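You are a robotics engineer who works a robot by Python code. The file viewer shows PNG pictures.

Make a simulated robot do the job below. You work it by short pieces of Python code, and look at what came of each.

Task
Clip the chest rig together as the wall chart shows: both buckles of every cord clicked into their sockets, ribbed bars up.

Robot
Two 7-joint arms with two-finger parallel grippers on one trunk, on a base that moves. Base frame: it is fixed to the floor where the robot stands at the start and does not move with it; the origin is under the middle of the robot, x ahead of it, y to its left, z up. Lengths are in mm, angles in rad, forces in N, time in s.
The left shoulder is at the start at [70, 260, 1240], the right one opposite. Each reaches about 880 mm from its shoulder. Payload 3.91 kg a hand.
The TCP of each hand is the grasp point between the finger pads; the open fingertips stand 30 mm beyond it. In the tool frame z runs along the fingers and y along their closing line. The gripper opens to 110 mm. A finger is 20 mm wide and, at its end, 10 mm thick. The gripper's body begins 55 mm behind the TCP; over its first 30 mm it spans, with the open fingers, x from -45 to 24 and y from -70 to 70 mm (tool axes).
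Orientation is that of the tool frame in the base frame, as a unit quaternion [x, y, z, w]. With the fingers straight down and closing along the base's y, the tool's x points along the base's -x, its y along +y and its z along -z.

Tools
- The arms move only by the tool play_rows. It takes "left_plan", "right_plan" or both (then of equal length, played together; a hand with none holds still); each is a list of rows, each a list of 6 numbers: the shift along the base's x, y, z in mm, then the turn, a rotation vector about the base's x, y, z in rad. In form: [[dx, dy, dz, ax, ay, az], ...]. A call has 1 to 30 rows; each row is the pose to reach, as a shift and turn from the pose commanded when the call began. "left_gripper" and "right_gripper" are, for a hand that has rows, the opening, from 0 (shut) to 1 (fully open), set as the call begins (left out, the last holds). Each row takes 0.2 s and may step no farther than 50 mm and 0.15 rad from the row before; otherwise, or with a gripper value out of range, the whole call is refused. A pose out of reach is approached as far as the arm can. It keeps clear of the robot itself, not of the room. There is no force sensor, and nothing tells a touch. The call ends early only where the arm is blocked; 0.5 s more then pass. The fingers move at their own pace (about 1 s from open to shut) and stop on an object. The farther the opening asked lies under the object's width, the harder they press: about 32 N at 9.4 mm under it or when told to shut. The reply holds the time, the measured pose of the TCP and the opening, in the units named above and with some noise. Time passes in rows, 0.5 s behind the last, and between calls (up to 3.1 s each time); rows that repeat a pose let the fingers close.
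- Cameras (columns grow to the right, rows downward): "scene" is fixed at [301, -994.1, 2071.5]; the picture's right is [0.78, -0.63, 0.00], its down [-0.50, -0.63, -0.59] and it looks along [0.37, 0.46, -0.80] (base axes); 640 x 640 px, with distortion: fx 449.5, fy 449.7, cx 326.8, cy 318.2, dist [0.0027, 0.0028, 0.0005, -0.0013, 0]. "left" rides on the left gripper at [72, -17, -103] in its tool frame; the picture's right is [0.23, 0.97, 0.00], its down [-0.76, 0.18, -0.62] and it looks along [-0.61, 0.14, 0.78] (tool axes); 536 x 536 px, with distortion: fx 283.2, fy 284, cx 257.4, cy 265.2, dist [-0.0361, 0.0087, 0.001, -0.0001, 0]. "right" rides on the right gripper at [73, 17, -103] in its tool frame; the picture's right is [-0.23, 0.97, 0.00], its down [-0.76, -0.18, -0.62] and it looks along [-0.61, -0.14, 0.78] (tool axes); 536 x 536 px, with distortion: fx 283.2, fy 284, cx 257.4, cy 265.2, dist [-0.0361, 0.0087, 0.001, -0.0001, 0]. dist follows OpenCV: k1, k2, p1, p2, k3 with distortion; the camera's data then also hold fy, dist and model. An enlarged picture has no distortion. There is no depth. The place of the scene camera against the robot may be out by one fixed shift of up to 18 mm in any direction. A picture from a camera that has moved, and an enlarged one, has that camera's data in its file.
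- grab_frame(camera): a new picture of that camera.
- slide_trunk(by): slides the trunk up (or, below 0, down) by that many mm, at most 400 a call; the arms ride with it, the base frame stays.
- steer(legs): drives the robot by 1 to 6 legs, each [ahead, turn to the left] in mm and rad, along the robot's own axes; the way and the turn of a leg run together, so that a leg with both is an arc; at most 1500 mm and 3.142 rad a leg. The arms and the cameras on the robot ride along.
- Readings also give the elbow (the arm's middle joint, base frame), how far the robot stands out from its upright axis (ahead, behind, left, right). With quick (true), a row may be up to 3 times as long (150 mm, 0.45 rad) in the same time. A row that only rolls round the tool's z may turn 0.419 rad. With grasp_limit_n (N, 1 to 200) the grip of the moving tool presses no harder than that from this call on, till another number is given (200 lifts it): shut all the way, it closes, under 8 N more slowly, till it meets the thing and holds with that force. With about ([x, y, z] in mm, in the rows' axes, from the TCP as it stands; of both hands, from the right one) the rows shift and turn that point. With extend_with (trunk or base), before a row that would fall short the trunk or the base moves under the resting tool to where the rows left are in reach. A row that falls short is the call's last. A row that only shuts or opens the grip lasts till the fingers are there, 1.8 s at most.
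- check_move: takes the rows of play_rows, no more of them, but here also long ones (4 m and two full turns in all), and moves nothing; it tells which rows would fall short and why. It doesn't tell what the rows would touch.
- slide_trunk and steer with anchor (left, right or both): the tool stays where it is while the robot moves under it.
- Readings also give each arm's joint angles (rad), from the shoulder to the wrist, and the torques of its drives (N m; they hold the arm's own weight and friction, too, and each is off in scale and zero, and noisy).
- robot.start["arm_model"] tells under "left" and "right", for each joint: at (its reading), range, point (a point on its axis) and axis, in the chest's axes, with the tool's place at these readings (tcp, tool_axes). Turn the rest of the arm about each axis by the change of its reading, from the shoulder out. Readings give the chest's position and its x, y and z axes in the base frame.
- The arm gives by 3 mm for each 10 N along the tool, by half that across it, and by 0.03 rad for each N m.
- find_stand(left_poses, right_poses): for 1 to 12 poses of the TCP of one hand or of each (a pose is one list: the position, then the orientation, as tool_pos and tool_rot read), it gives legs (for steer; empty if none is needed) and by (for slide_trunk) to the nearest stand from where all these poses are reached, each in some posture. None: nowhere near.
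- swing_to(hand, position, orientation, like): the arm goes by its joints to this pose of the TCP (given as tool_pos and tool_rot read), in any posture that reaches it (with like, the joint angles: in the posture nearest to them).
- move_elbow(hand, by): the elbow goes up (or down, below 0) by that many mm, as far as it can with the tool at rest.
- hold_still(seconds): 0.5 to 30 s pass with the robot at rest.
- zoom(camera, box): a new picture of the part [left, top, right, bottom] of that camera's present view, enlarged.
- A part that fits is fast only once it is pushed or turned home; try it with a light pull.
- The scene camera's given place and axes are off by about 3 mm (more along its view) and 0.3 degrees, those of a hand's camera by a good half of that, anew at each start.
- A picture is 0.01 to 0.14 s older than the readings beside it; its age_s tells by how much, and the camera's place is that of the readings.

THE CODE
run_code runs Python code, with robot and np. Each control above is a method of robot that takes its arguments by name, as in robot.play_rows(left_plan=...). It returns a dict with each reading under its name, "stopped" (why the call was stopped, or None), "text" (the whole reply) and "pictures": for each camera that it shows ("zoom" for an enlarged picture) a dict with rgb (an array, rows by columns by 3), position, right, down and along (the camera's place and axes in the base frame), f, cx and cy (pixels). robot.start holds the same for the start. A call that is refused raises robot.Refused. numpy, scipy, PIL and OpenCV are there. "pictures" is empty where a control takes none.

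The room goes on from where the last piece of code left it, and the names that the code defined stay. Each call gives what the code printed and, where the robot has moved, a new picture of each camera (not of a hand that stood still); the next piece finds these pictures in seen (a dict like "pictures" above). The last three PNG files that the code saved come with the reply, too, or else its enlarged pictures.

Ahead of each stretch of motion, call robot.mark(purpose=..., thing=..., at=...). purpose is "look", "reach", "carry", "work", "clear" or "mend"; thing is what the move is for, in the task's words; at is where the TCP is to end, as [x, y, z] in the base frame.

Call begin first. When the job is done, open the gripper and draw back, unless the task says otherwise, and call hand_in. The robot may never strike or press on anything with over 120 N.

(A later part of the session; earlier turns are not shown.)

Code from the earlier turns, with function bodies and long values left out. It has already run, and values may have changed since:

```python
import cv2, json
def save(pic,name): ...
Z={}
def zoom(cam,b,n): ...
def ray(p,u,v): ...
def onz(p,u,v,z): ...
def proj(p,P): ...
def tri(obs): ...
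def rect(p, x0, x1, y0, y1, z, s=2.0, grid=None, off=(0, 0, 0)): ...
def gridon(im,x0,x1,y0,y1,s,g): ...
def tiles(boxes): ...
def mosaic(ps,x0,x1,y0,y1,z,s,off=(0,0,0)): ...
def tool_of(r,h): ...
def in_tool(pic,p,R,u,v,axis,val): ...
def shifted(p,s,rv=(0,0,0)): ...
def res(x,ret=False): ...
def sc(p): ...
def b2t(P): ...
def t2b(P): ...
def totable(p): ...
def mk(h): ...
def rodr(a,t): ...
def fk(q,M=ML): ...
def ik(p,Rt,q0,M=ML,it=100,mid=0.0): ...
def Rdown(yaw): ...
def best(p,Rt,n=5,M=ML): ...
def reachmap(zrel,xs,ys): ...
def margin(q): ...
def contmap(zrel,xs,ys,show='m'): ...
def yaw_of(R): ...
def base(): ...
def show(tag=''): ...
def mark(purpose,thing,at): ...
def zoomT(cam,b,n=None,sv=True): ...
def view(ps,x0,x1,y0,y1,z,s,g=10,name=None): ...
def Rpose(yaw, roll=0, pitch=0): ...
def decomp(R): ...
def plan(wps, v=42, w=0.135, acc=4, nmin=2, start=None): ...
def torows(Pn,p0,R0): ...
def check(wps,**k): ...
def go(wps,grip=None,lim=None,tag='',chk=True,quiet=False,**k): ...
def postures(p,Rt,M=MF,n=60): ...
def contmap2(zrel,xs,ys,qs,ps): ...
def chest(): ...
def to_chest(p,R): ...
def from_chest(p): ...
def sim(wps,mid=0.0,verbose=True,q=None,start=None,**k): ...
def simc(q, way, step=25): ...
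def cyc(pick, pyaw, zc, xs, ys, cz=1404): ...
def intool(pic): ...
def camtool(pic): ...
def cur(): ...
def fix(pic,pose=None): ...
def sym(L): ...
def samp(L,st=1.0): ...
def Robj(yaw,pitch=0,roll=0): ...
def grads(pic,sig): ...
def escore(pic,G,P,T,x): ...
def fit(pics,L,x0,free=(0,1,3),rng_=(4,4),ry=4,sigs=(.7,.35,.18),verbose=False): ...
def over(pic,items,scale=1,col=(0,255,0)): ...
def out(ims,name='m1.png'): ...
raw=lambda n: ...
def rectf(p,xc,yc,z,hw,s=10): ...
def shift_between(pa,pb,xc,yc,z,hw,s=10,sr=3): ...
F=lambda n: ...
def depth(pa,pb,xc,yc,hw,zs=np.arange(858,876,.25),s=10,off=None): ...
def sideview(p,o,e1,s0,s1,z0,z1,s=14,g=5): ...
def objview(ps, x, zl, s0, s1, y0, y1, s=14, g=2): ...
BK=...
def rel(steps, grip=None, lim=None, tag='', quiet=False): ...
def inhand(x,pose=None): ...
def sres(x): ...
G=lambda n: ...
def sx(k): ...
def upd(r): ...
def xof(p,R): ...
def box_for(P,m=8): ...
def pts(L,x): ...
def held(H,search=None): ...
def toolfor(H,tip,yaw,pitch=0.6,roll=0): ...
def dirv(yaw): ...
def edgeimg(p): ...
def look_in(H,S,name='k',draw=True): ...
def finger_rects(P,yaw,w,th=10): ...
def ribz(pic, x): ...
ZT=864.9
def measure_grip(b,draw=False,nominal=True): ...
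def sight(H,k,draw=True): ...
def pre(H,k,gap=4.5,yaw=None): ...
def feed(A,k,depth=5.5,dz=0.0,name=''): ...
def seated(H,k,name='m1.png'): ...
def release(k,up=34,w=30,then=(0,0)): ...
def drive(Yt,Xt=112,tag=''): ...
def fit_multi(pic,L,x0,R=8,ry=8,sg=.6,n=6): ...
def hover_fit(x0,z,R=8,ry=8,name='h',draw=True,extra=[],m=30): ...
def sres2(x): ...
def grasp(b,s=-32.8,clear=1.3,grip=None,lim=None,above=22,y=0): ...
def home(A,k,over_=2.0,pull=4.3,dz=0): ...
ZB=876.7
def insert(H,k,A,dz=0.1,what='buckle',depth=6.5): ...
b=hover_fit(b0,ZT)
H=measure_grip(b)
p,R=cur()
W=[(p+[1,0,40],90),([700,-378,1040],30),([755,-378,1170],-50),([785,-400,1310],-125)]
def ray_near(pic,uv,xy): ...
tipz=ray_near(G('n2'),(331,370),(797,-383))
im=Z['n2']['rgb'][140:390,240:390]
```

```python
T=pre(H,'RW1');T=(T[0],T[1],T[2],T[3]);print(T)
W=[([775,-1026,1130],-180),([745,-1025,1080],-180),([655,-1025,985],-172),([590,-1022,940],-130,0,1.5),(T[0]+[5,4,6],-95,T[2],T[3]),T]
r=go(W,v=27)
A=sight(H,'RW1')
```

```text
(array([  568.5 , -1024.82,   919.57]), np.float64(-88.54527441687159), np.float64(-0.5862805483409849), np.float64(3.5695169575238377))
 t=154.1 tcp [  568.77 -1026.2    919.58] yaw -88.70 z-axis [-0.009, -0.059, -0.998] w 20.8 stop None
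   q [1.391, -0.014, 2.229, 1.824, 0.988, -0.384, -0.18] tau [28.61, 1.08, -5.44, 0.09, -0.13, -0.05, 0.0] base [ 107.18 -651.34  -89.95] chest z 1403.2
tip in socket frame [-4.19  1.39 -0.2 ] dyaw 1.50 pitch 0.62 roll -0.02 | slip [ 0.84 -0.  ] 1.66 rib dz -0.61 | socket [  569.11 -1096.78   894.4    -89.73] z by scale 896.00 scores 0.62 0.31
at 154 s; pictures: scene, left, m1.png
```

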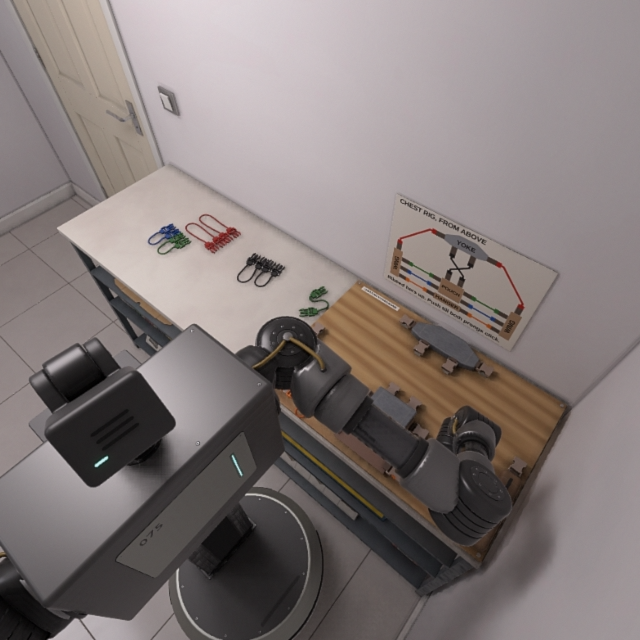

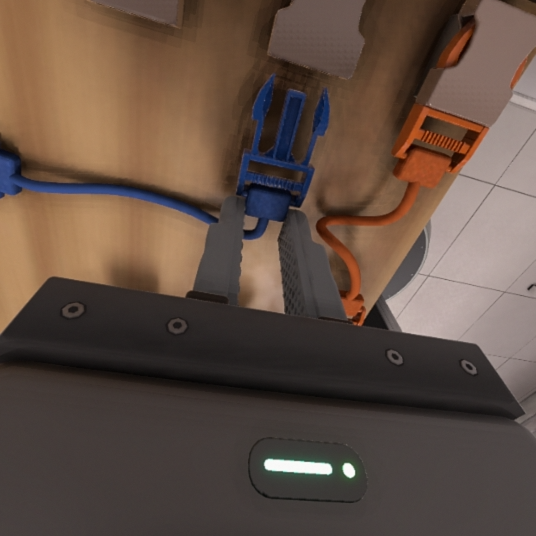

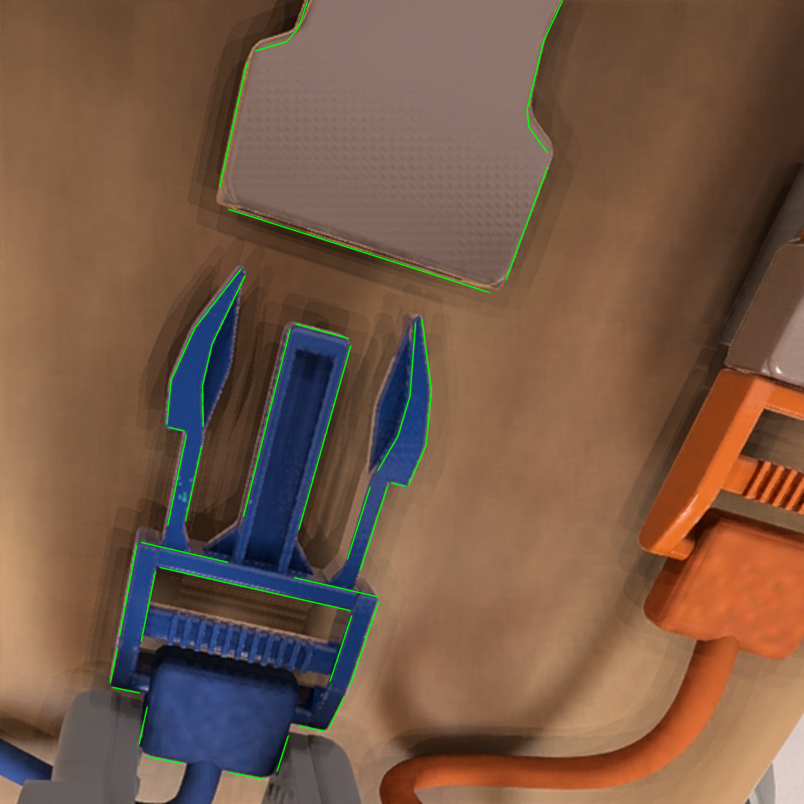

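```python
def regrip_measure(H,w=0.5,draw=False):
    p,R=cur();xp=xof(p+R@H[0],R@H[1]);x,s,pic=held(H,search=(2,2));x0=x.copy()
    x[4]=xp[4]*(1-w)+x[4]*w;x[5]=(xp[5]+x[5])/2
    dzs=[]
    for i in range(2):
        dz=ribz(pic,x)[1];dzs.append(dz);o=pic['position'];c=x[:3]+Robj(*x[3:])@[-10.6,0,4.3];x[:3]+=(c-o)*dz*(.7 if i==0 else 0)/(c[2]-o[2])
        x,s=fit(pic,BK,x,free=(0,1,3),rng_=None,sigs=(.15,))
    Hn=inhand(x);print('grip',Hn[0],'was',H[0],'| free fit z,yaw,pitch,roll',x0[2:],'expected',xp[2:],'rib',np.round(dzs,2),'%.2f'%s)
    if draw: out([over(pic,[(BK,x)],1.5)])
    return Hn
H=regrip_measure(H);A=sight(H,'RW1',draw=False)
```

```text
grip [34.14 -0.27 28.4 ] was [34.32  0.51 27.79] | free fit z,yaw,pitch,roll [893.11 -88.35   0.33   0.8 ] expected [893.87 -90.01   0.62  -0.02] rib [0.2  0.03] 0.71
tip in socket frame [-4.35  1.36 -0.9 ] dyaw 1.55 pitch 0.47 roll 0.39 | slip [-0.   -0.01] 0.04 rib dz 0.13 | socket [  569.1  -1096.79   894.4    -89.71] z by scale 896.04 scores 0.67 0.31
at 154 s; pictures: 308_zoom.png, 309_zoom.png
```

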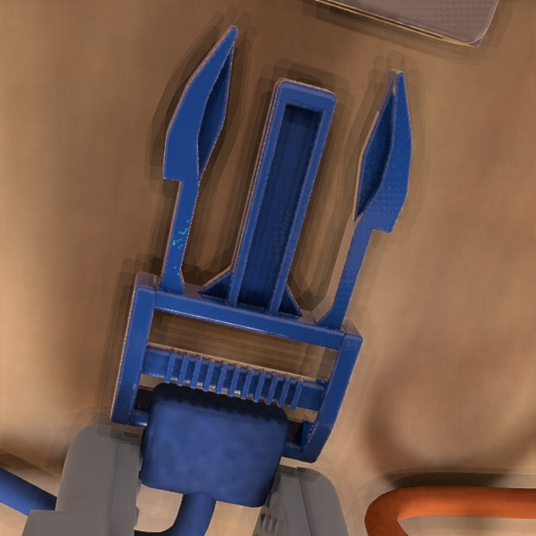

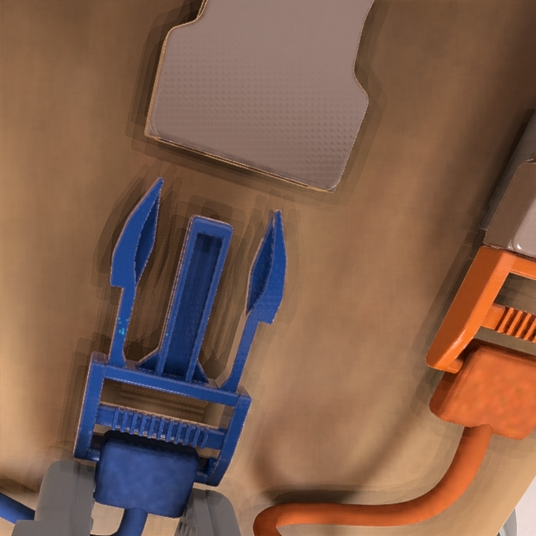

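```python
res_=insert(H,'RW1',A,dz=0.25,what='blue buckle')
zoomT('scene',[430,380,510,460],'n7',False)
fr=fix(robot.grab_frame(camera='left')['pictures']['left'],cur())
im=gridon(mosaic([G('n7'),fr],540,800,-1110,-930,878,3),540,800,-1110,-930,3,20);out([im],'m2.png')
```

```text
t=155.2 tcp [  568.65 -1036.3    918.73] yaw -90.30 z-axis [-0.011, -0.059, -0.998] w 20.8 stop None
   q [1.395, -0.021, 2.22, 1.792, 0.983, -0.363, -0.175] tau [28.12, 0.89, -5.18, 0.14, -0.02, -0.09, 0.04] base [ 107.18 -651.34  -89.95] chest z 1403.2
tip in socket frame [ 5.45 -0.58 -1.74] dyaw -0.05 pitch 0.48 roll 0.35 | slip [0.   0.01] 0.03 rib dz 0.13 | socket [  569.06 -1097.1    894.4    -89.86] z by scale 894.87 scores 0.60 0.49
 t=157.2 tcp [  569.17 -1060.72   919.31] yaw -90.31 z-axis [-0.013, -0.058, -0.998] w 20.8 stop None
   q [1.405, -0.03, 2.211, 1.721, 0.97, -0.311, -0.103] tau [29.11, 2.94, -6.67, 0.76, -0.79, 0.38, -0.02] base [ 107.18 -651.34  -90.06] chest z 1403.2
seated: tip in socket frame [30.3  -0.33 -1.24] slip [-0.02 -0.  ] socket [  569.21 -1096.66   894.4    -89.71] z by scale 894.55
at 157 s; pictures: scene, left, m1.png, m2.png
```

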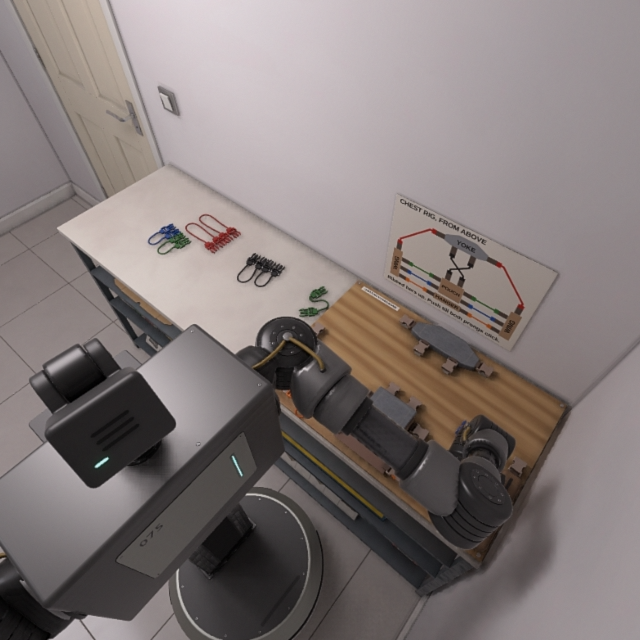

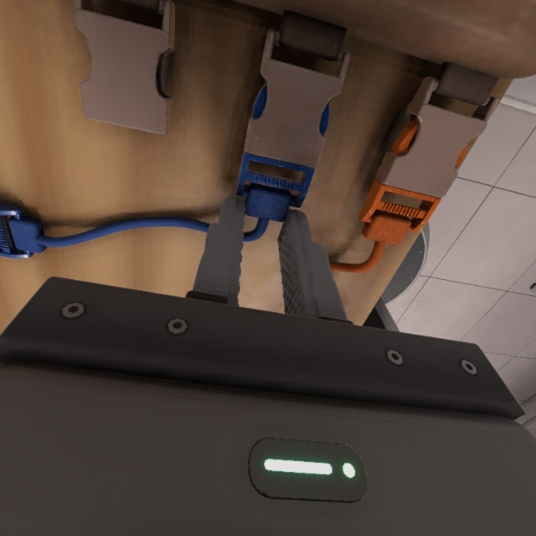

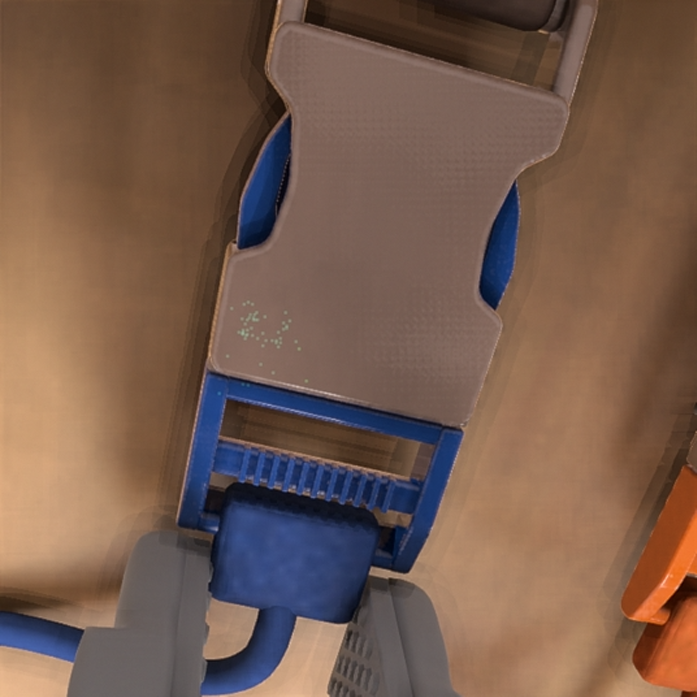

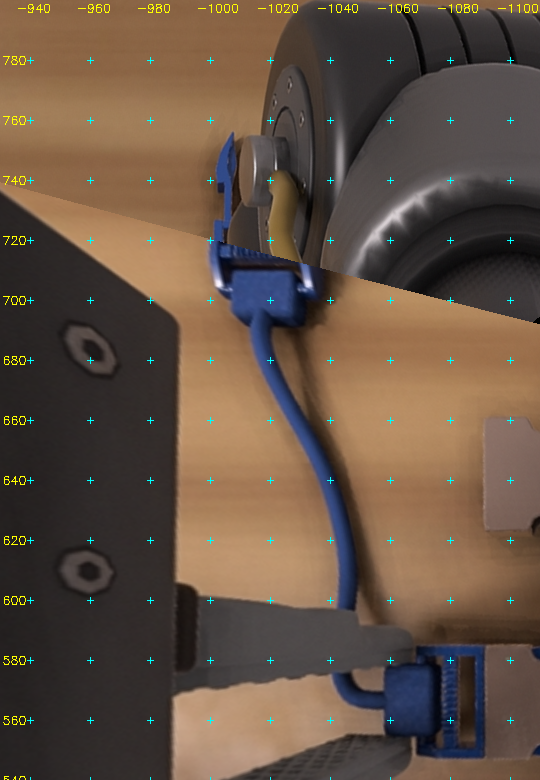

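```python
def to_hover(b0,z,what,via=[],grip=None,h=45,v=34):
    b0=np.array([b0[0],b0[1],z,b0[2],-2.5,0]);Pg=b0[:3]-32.8*dirv(b0[3]);mark('reach',what,[Pg[0],Pg[1],z+27])
    go(via+[([Pg[0],Pg[1],z+27+h],b0[3])],v=v,grip=grip);return hover_fit(b0,z)
release('RW1',up=30,then=(5,2))
b=to_hover((725,-1017,0),ZB,'blue cord, second buckle')
```

```text
t=161.8 tcp [  693.3  -1016.24   948.86] yaw -0.01 z-axis [-0.0, 0.002, -1.0] w 30.0 stop None
   q [1.485, 0.304, 2.215, 1.609, 0.955, -0.101, 1.236] tau [27.72, 1.46, -5.41, -1.13, -0.21, 0.06, -0.06] base [ 107.18 -651.34  -89.95] chest z 1400.2
buckle [  726.13 -1018.29   876.7     -0.32    -2.5      0.  ] 0.69 | free [  726.2  -1018.25   876.99    -0.36    -2.58     0.09] 0.65 rib dz 0.58
at 162 s; pictures: scene, left, m1.png
```

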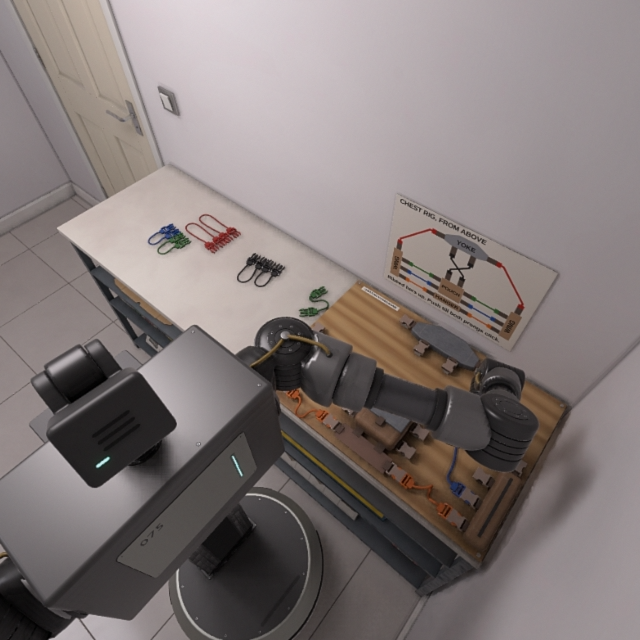

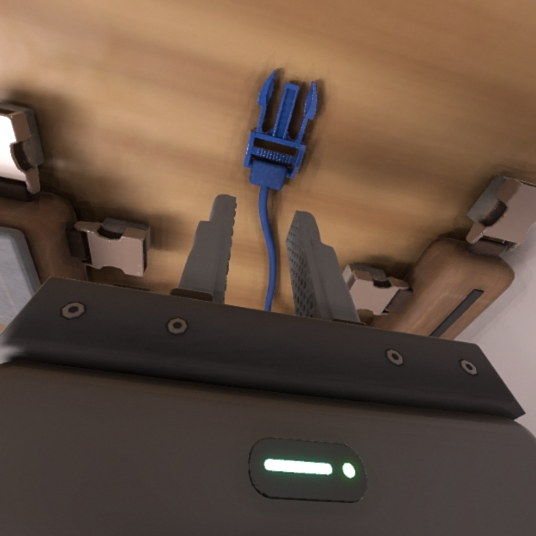

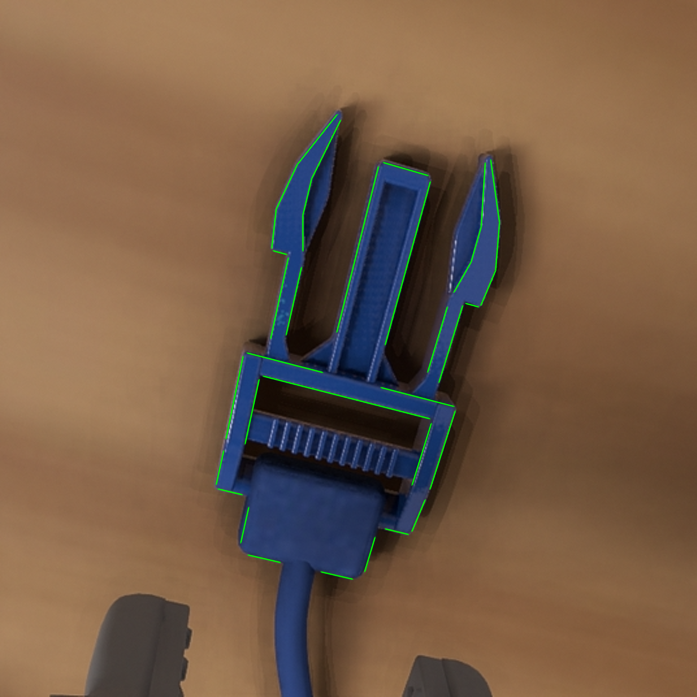

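```python
grasp(b,clear=1.3,s=-32.5);H=measure_grip(b)
T=pre(H,'PR1');mark('carry','blue cord, second buckle to the pouch',T[0]);p,R=cur()
r=go([(p+[-8,0,16],4),([630,-1022,928],45,0,2),(T[0]+[8,-5,5],85,T[2],T[3]),T],v=27)
H=regrip_measure(H);A=sight(H,'PR1')
```

```text
gripped t=164.1 tcp [  694.26 -1018.22   902.5 ] yaw -0.16 z-axis [0.0, 0.001, -1.0] w 21.0 stop None
   q [1.333, 0.29, 2.211, 1.456, 0.981, -0.164, 1.368] tau [26.69, 2.67, -5.68, -0.75, -0.13, 0.12, 0.05] base [ 107.18 -651.34  -89.95] chest z 1403.4
grip [32.39 -0.08 24.94] pose [  726.65 -1018.21   877.56    -0.41    -1.11     0.36] free fit [877.24  -0.33   0.19   0.71] 0.68
 t=167.8 tcp [  567.14 -1015.61   918.36] yaw 90.29 z-axis [0.006, 0.032, -0.999] w 21.0 stop None
   q [1.487, 0.047, 2.389, 1.829, 0.775, -0.239, 2.922] tau [27.63, 1.38, -4.21, -0.56, -0.17, 0.24, 0.05] base [ 107.18 -651.34  -89.95] chest z 1403.5
grip [32.53  0.37 24.93] was [32.39 -0.08 24.94] | free fit z,yaw,pitch,roll [893.99  89.12   1.57  -0.15] expected [894.48  90.02   0.73  -0.05] rib [0.72 0.2 ] 0.67
tip in socket frame [-4.62 -0.17  0.71] dyaw -1.08 pitch 1.15 roll -0.10 | slip [-0.02  0.03] 0.02 rib dz 0.45 | socket [ 567.82 -947.16  894.4    90.49] z by scale 895.24 scores 0.64 0.41
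at 168 s; pictures: scene, left, m1.png
```

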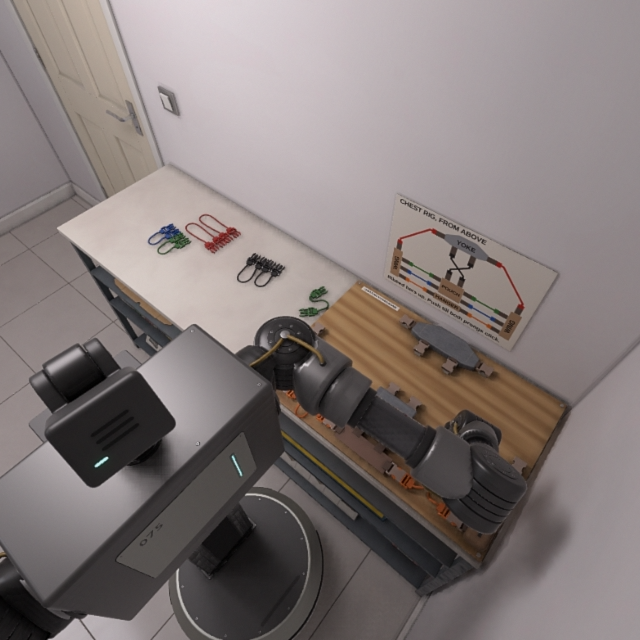

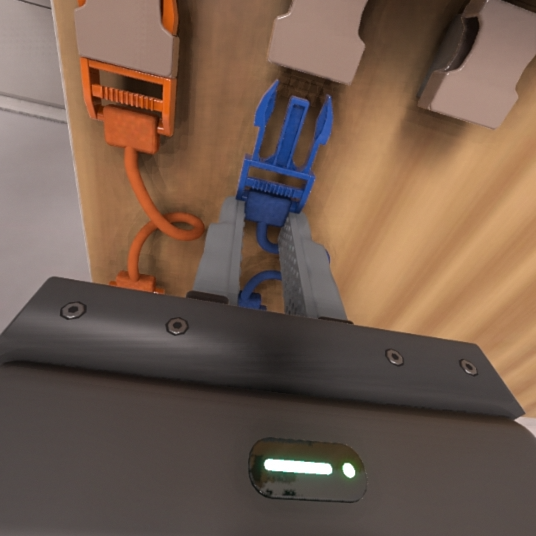

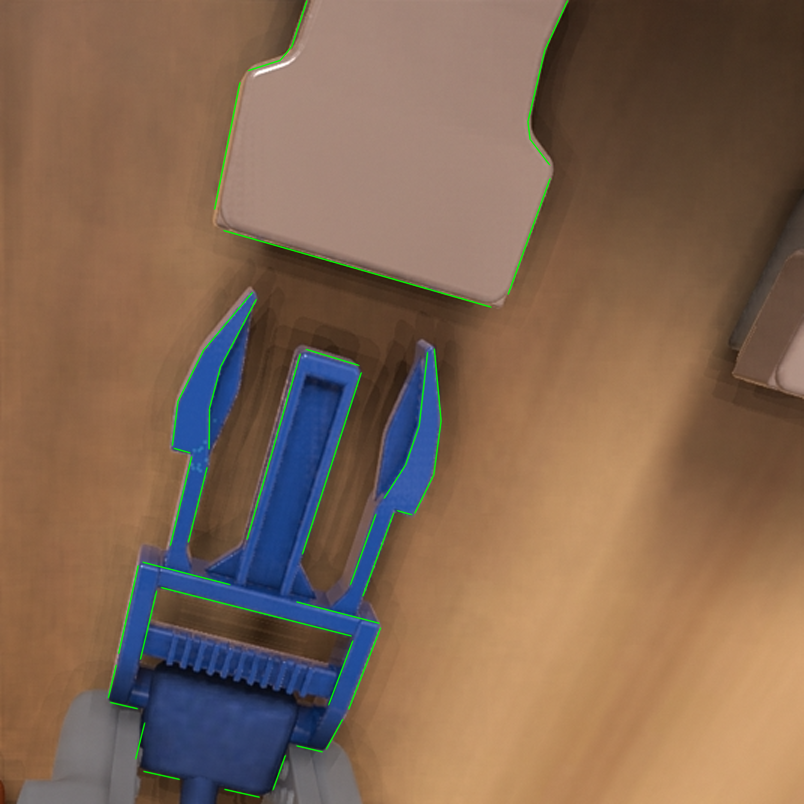

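```python
res_=insert(H,'PR1',A,dz=-0.1,what='blue buckle')
zoomT('scene',[285,270,345,330],'n8')
```

```text
t=168.9 tcp [  568.17 -1004.96   917.06] yaw 91.26 z-axis [0.005, 0.033, -0.999] w 21.0 stop None
   q [1.478, 0.058, 2.393, 1.852, 0.78, -0.264, 2.911] tau [26.91, 1.0, -4.66, 0.48, -0.18, 0.32, -0.03] base [ 107.18 -651.34  -90.06] chest z 1403.5
tip in socket frame [ 6.44 -0.38 -0.56] dyaw -0.23 pitch 1.18 roll -0.07 | slip [0.02 0.02] -0.10 rib dz 0.49 | socket [ 567.64 -947.55  894.4    90.23] z by scale 895.00 scores 0.53 0.55
 t=171.0 tcp [ 568.43 -980.1   918.09] yaw 91.20 z-axis [0.006, 0.034, -0.999] w 21.0 stop None
   q [1.464, 0.072, 2.391, 1.915, 0.798, -0.321, 2.847] tau [29.49, 0.07, -3.83, -0.76, 0.64, -0.2, 0.14] base [ 107.2  -651.24  -89.95] chest z 1403.5
seated: tip in socket frame [30.49 -0.3   0.51] slip [-0.02  0.03] socket [ 567.97 -946.71  894.4    90.2 ] z by scale 895.07
at 171 s; pictures: scene, left, m1.png, n8.png
```

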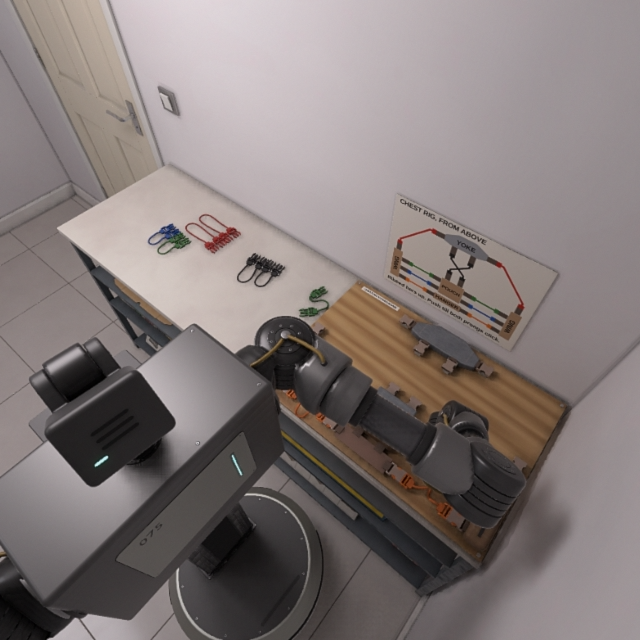

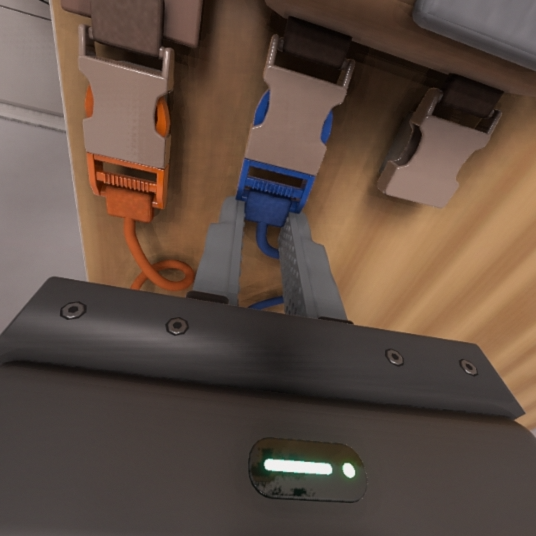

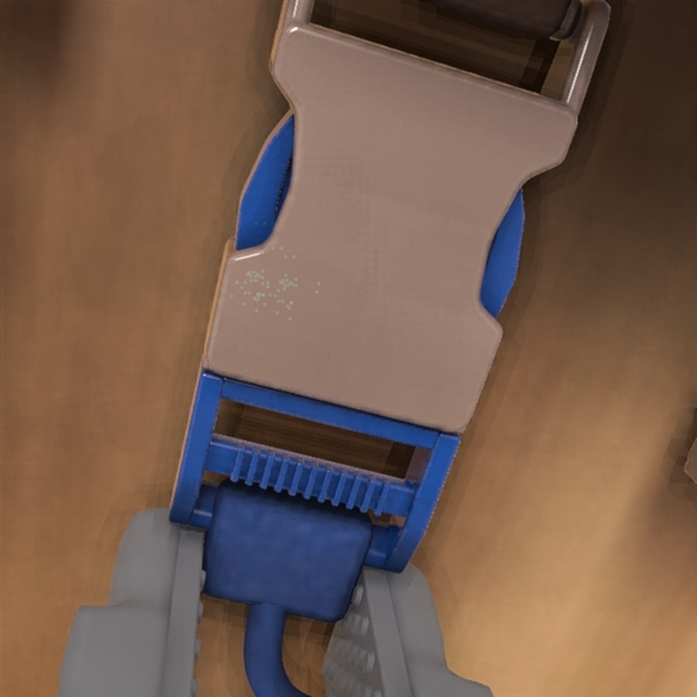

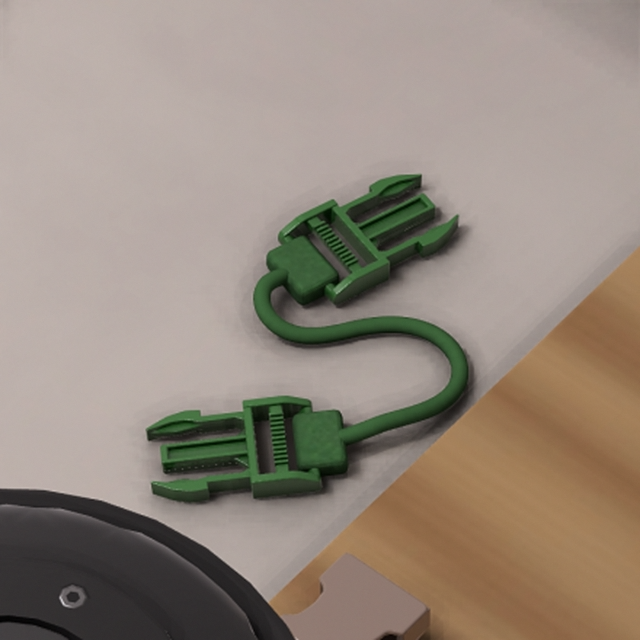

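```python
g1,s1=fit_multi(G('n8'),BK,np.r_[onz(G('n8'),250,452,ZT),138,-2.5,0],R=4,ry=12);g2,s2=fit_multi(G('n8'),BK,np.r_[onz(G('n8'),362,242,ZT),-14,-2.5,0],R=4,ry=12);print(g1,s1,g2,s2)
Pg=g1[:3]-32.8*dirv(g1[3]);Pg2=g2[:3]-32.8*dirv(g2[3]);print(Pg,Pg2)
print('board edge',onz(G('n8'),460,420,860),onz(G('n8'),300,575,860))
im=over(G('n8'),[(BK,g1),(BK,g2),finger_rects([Pg[0],Pg[1],862],g1[3],30),finger_rects([Pg2[0],Pg2[1],862],g2[3],30)],1.3);out([im])
for nm,P_,ya in(('near',Pg,g1[3]),('far',Pg2,g2[3])):
    W=[(cur()[0]+[5,0,45],91),([700,-900,1000],91+(ya-91)*.2),([790,-650,1000],91+(ya-91)*.6),([P_[0],P_[1],940],ya),([P_[0],P_[1],891],ya),([P_[0],P_[1],930],ya),([800,-430,1050],ya-60),([795,-520,1150],ya-120),([800,-900,1150],-150),([810,-1025,1110],-180),([700,-1025,985],-170),([634,-1027,920],-90)]
    print(nm,check(W));_=sim(W,verbose=8)
```

```text
[ 764.34 -407.97  864.9   136.27   -2.5     0.  ] 0.6006017983677169 [ 852.84 -379.81  864.9   -15.2    -2.5     0.  ] 0.5587629816139713
[ 788.04 -430.64  864.9 ] [ 821.19 -371.21  864.9 ]
board edge [ 819.16 -449.57  860.  ] [ 741.   -450.18  860.  ]
near (78, 'left hand would fall short: row 13 (row 13: joint 5 at its end (1 is at the shoulder); short by 17.0 mm and 0.122 rad; another posture of the arm reaches the last pose; with extend_with the robot looks for a place from which the rows are in reach)')
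1 [ 569. -980.  928.   91.] [ 1.48  0.07  2.38  1.95  0.81 -0.33  2.82] 0
9 [ 752. -808. 1000.  107.] [ 1.56  0.74  2.12  1.9   1.06 -0.17  2.42] 0
17 [ 789. -481.  975.  132.] [1.46 1.66 2.37 1.49 0.88 0.06 2.27] 0
25 [ 796. -430. 1012.  105.] [1.41 1.75 2.3  1.39 1.01 0.13 1.81] 0
33 [ 797. -467. 1120.   43.] [0.75 1.61 2.54 1.49 1.44 0.04 0.81] 19
41 [ 795. -583. 1150.  -19.] [ 2.08  1.21  1.26  1.85  1.35  0.12 -0.28] 0
49 [ 796. -711. 1150.  -80.] [ 1.94  0.91  1.51  1.95  1.28  0.12 -1.14] 0
57 [ 799. -875. 1150. -142.] [ 1.82  0.59  1.66  1.81  1.3   0.15 -1.75] 0
65 [  731. -1025.  1015.  -174.] [ 1.53  0.32  2.    1.57  1.15 -0.03 -1.8 ] 0
73 [  638. -1026.   924.  -116.] [ 1.48  0.21  2.33  1.68  0.84 -0.16 -0.75] 0
78 [  634. -1027.   920.   -90.] [ 1.51  0.24  2.41  1.69  0.75 -0.14 -0.32] 0
far (67, 'every row is in reach')
1 [ 569. -980.  928.   91.] [ 1.48  0.07  2.38  1.95  0.81 -0.33  2.82] 0
9 [ 748. -806. 1000.   52.] [ 1.48  0.7   2.09  1.9   1.16 -0.21  1.47] 0
17 [ 811. -479.  985.    1.] [1.3  1.68 2.54 1.42 0.88 0.13 0.03] 0
25 [ 812. -390.  999.  -36.] [ 1.48  1.91  2.39  1.18  0.89  0.29 -0.66] 0
33 [ 798. -453. 1091.  -98.] [ 1.16  1.6   2.17  1.49  1.38  0.03 -1.66] 0
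41 [ 796. -651. 1150. -142.] [ 2.48  0.99  1.32  1.96  0.88  0.22 -2.42] 0
49 [ 805. -974. 1139. -165.] [ 2.16  0.6   2.09  1.66  0.67  0.41 -2.06] 0
57 [  668. -1025.   953.  -155.] [ 1.69  0.43  2.54  1.71  0.55 -0.01 -1.63] 0
65 [  634. -1027.   920.   -95.] [ 1.58  0.32  2.54  1.7   0.61 -0.1  -0.49] 0
67 [  634. -1027.   920.   -90.] [ 1.58  0.32  2.54  1.7   0.61 -0.1  -0.39] 0
at 171 s; pictures: scene, m1.png
```

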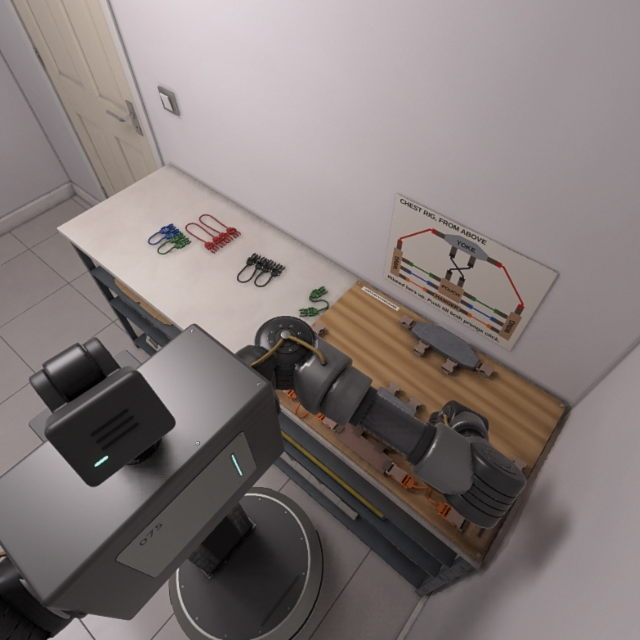

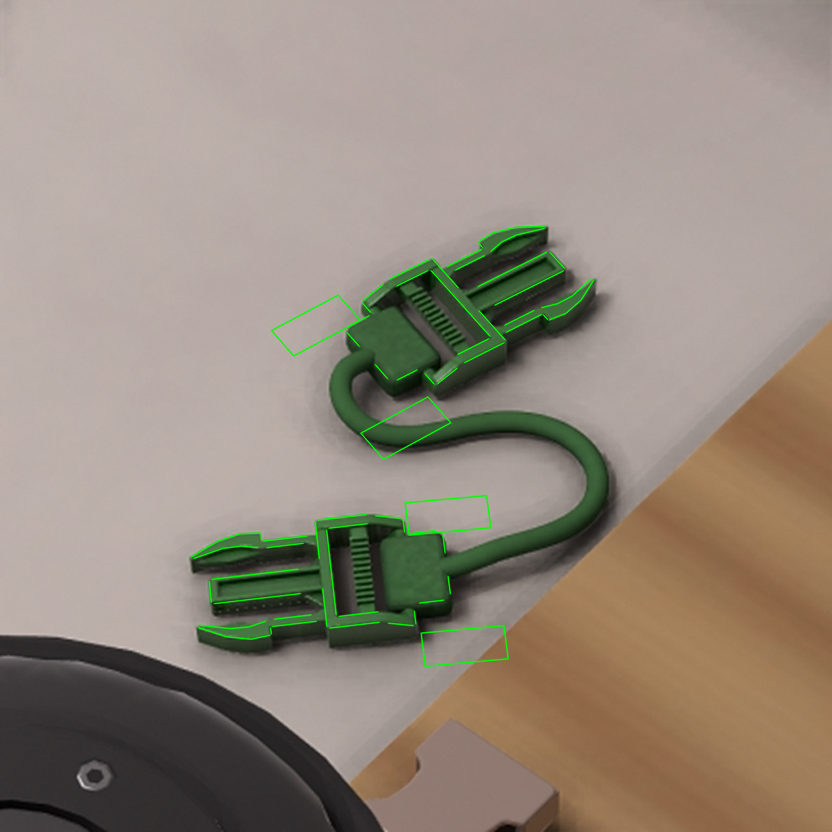

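```python
Pg=g1[:3]-12.5*dirv(g1[3]);ya=g1[3]
base_=[(cur()[0]+[5,0,45],91),([700,-900,1000],100),([780,-650,990],120),([Pg[0],Pg[1],940],ya),([Pg[0],Pg[1],891],ya),([Pg[0],Pg[1],925],ya)]
tail=[([800,-900,1150],-150),([810,-1025,1110],-180),([700,-1025,985],-170),([634,-1027,920],-90)]
for mid in([([800,-470,1010],100),([805,-570,1120],40),([800,-700,1150],-50)],[([830,-470,1020],100),([830,-560,1120],40),([810,-700,1150],-50)],[([800,-490,1000],100),([800,-600,1110],40),([800,-720,1150],-50)]):
    W=base_+mid+tail;print(check(W));Q=sim(W,verbose=0);print(np.abs(np.diff(Q,axis=0)).max(0),Q[-1])
```

```text
(78, 'every row is in reach')
[0.21 0.14 0.21 0.14 0.13 0.08 0.15] [ 1.45  0.18  2.3   1.67  0.87 -0.18 -0.26]
(78, 'every row is in reach')
[0.23 0.14 0.23 0.14 0.13 0.08 0.15] [ 1.45  0.18  2.3   1.67  0.87 -0.18 -0.26]
(78, 'every row is in reach')
[0.16 0.14 0.16 0.14 0.13 0.08 0.15] [ 1.45  0.18  2.3   1.67  0.87 -0.18 -0.26]
at 171 s; pictures: scene
```

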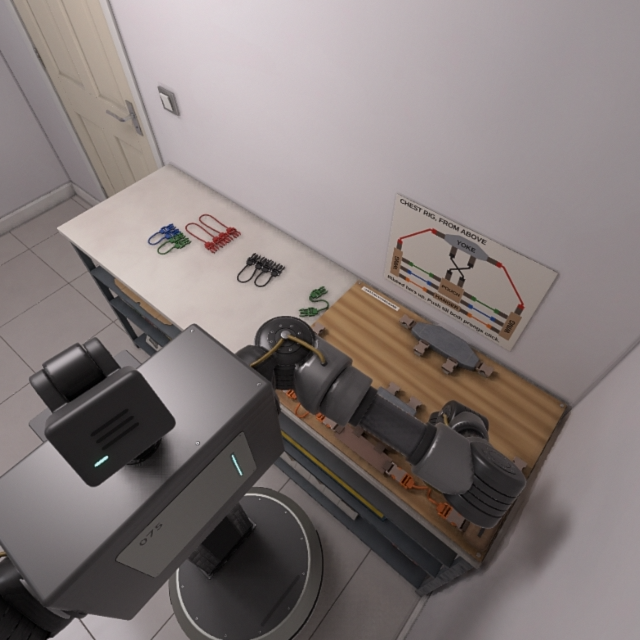

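```python
release('PR1',up=40,then=(5,0))
mark('reach','green cord, first buckle',[Pg[0],Pg[1],891.5])
go([([700,-900,1000],100),([780,-650,990],120),([Pg[0]+4,Pg[1]-4,937],ya)],v=42,grip=41)
b=hover_fit(g1,ZT,R=5,ry=4,m=45,extra=[finger_rects([Pg[0],Pg[1],872],g1[3],41)])
```

```text
t=176.7 tcp [ 776.17 -420.06  936.87] yaw 136.10 z-axis [0.002, -0.006, -1.0] w 40.8 stop None
   q [1.784, 1.862, 2.135, 1.297, 0.817, 0.129, 2.288] tau [-17.86, -3.32, -4.88, -2.4, -0.22, -0.01, -0.03] base [ 107.18 -651.34  -89.95] chest z 1402.2
buckle [ 765.  -407.4  864.9  136.2   -2.5    0. ] 0.58 | free [ 765.13 -407.5   864.36  136.11   -3.04    1.04] 0.59 rib dz -0.22
at 177 s; pictures: scene, left, m1.png
```

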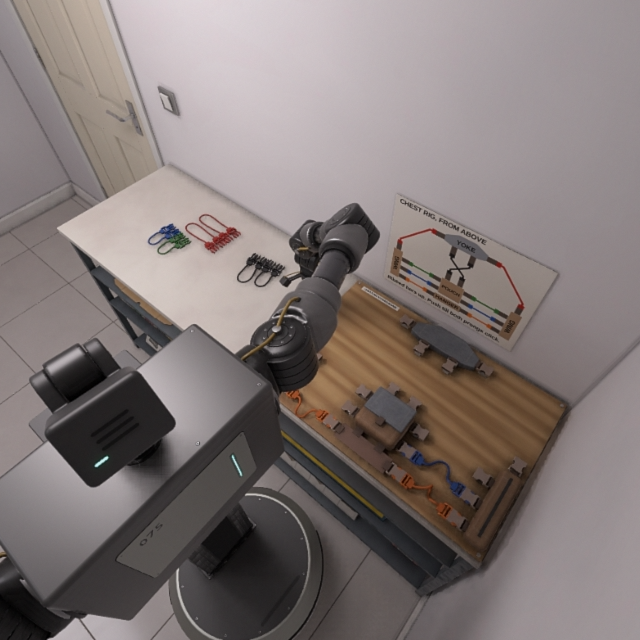

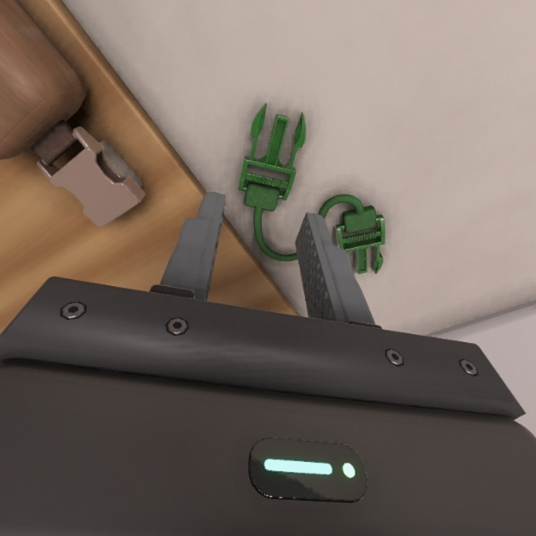

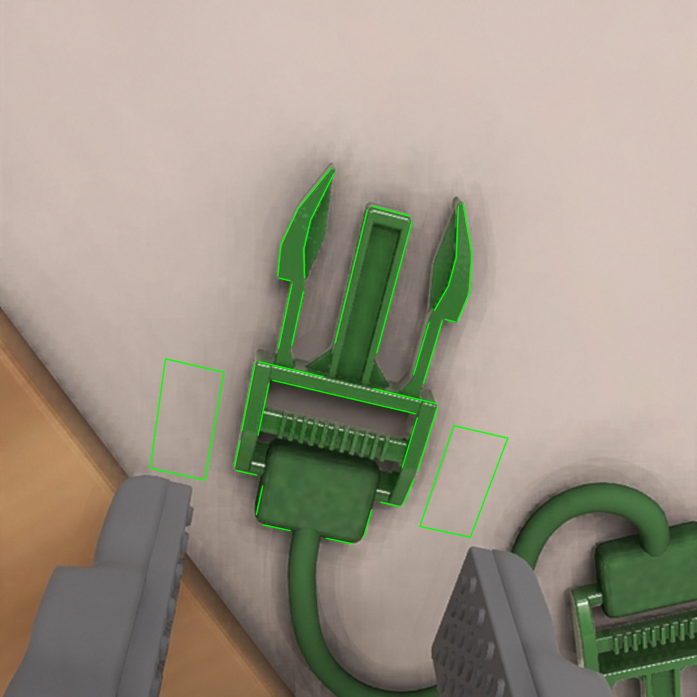

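```python
grasp(b,s=-12.5,clear=1.2);H=measure_grip(b,draw=True);p,R=cur()
mark('carry','green cord, first buckle to the right wing',pre(H,'RW2')[0])
W=[(p+[0,0,35],136),([800,-475,1015],100),([802,-580,1125],40),([800,-710,1150],-50),([800,-900,1150],-140),([812,-1022,1135],-180)]
r=go(W,v=32)
zoomT('scene',[440,330,560,450],'o1');zoomT('left',[195,70,385,270],'o2')
```

```text
gripped t=178.9 tcp [ 773.7  -417.2   890.47] yaw 136.08 z-axis [0.003, 0.007, -1.0] w 32.1 stop None
   q [1.929, 1.948, 2.136, 1.189, 0.668, 0.169, 2.257] tau [-17.87, -5.24, -3.61, -2.86, -0.04, 0.18, 0.0] base [ 107.18 -651.34  -89.95] chest z 1402.2
grip [13.68 -0.12 25.68] pose [ 763.83 -407.62  864.83  135.98   -2.49    0.48] free fit [864.22 135.99  -2.58   0.96] 0.57
 t=189.9 tcp [  812.14 -1020.5   1133.77] yaw -179.61 z-axis [0.002, -0.003, -1.0] w 32.2 stop None
   q [1.785, 0.501, 1.824, 1.395, 1.25, 0.243, -1.906] tau [26.25, -2.19, -6.14, -2.94, -0.09, 0.19, 0.07] base [ 107.18 -651.34  -89.95] chest z 1402.8
at 192 s; pictures: scene, left, m1.png, o1.png, o2.png
```

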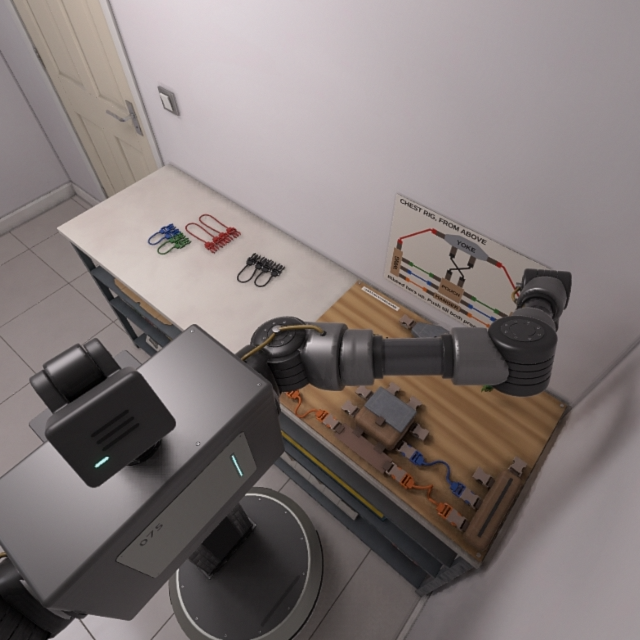

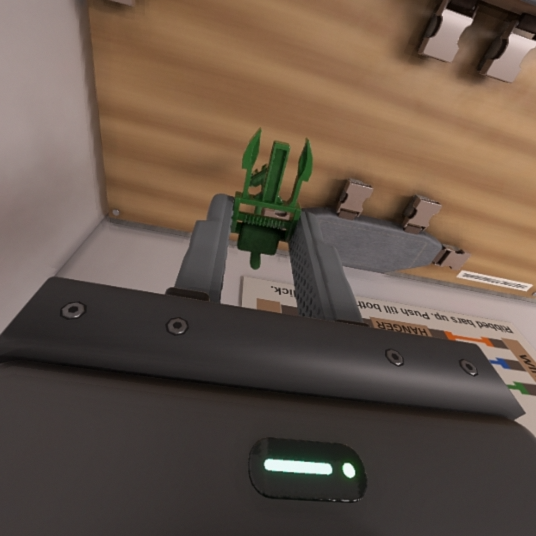

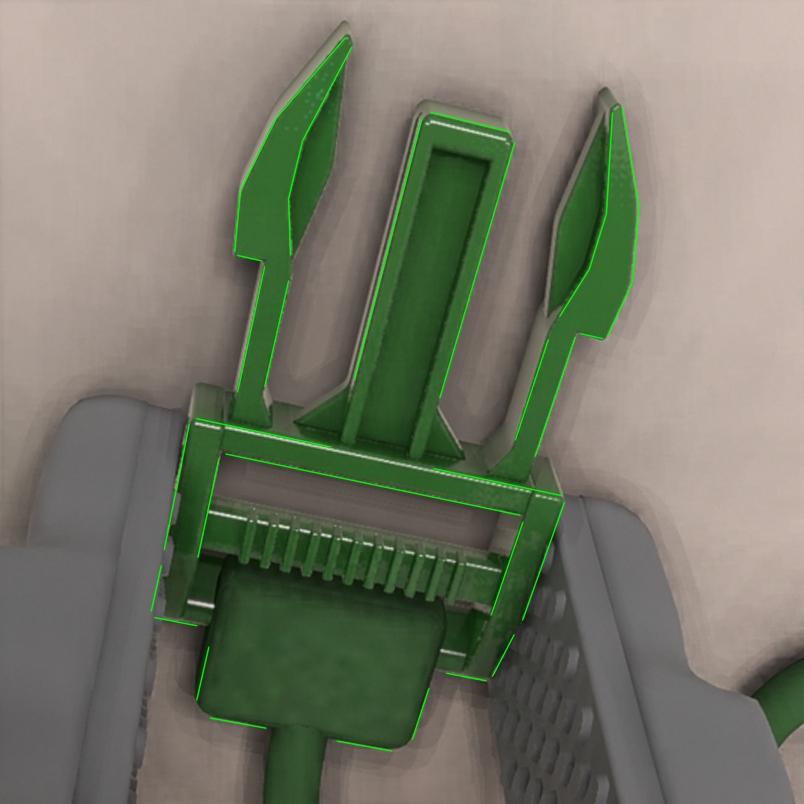

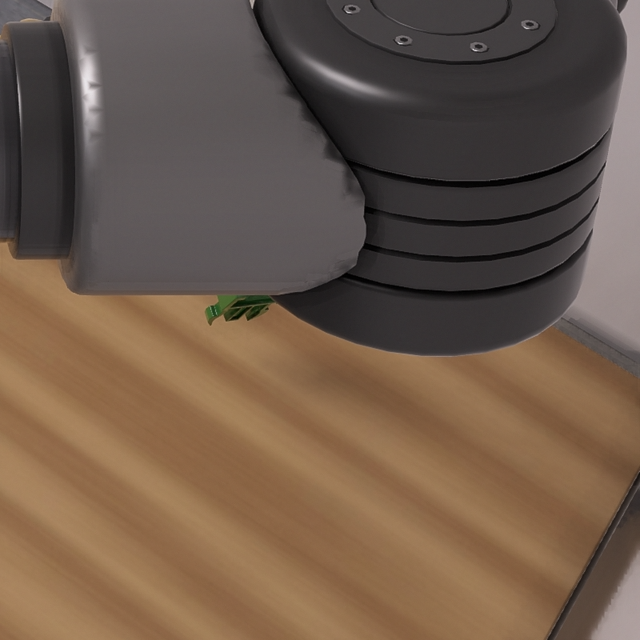

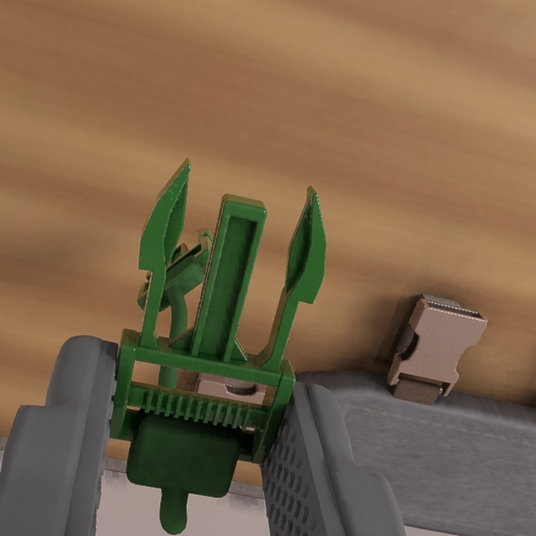

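```python
zoomT('left',[222,130,312,220],'o3');zoomT('scene',[455,360,515,420],'o4')
print(ray_near(G('o1'),(210,322),(845,-1020)))
```

```text
[ 843.21 -991.46  907.42]
at 196 s; pictures: o3.png, o4.png
```

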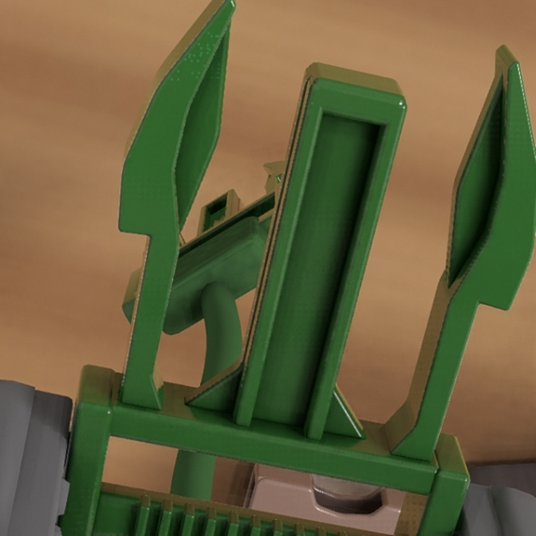

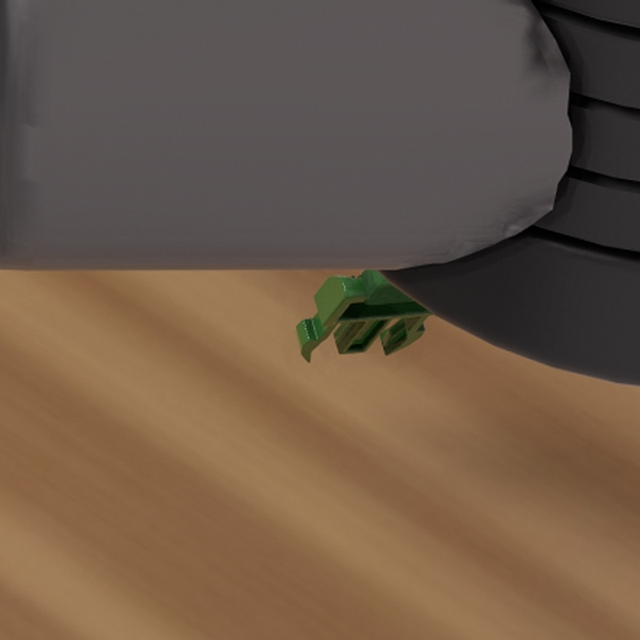

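```python
T=pre(H,'RW2');print(T)
W=[([790,-1023,1092],-180),([705,-1026,995],-175),([655,-1036,942],-132,0,1.5),(T[0]+[5,4,6],-95,T[2],T[3]),T]
r=go(W,v=27)
H=regrip_measure(H);A=sight(H,'RW2')
```

```text
(array([  634.8 , -1045.3 ,   918.78]), np.float64(-89.72715376789779), np.float64(-0.8755931142256842), np.float64(3.4567368778590284))
 t=201.1 tcp [  634.67 -1047.31   918.96] yaw -90.08 z-axis [-0.016, -0.061, -0.998] w 32.1 stop None
   q [1.41, 0.154, 2.22, 1.623, 0.983, -0.246, -0.206] tau [28.6, 1.71, -5.34, -0.91, -0.19, -0.07, 0.01] base [ 107.18 -651.34  -89.95] chest z 1400.6
grip [14.09 -0.21 25.96] was [13.68 -0.12 25.68] | free fit z,yaw,pitch,roll [892.98 -89.95   0.09  -0.24] expected [894.17 -90.2    0.85  -0.03] rib [1.33 0.37] 0.53
tip in socket frame [-2.96 -0.26 -0.24] dyaw -0.11 pitch 0.47 roll -0.14 | slip [0.03 0.03] 0.04 rib dz -0.07 | socket [  634.76 -1096.39   894.4    -89.86] z by scale 895.05 scores 0.41 0.62
at 201 s; pictures: scene, left, m1.png
```

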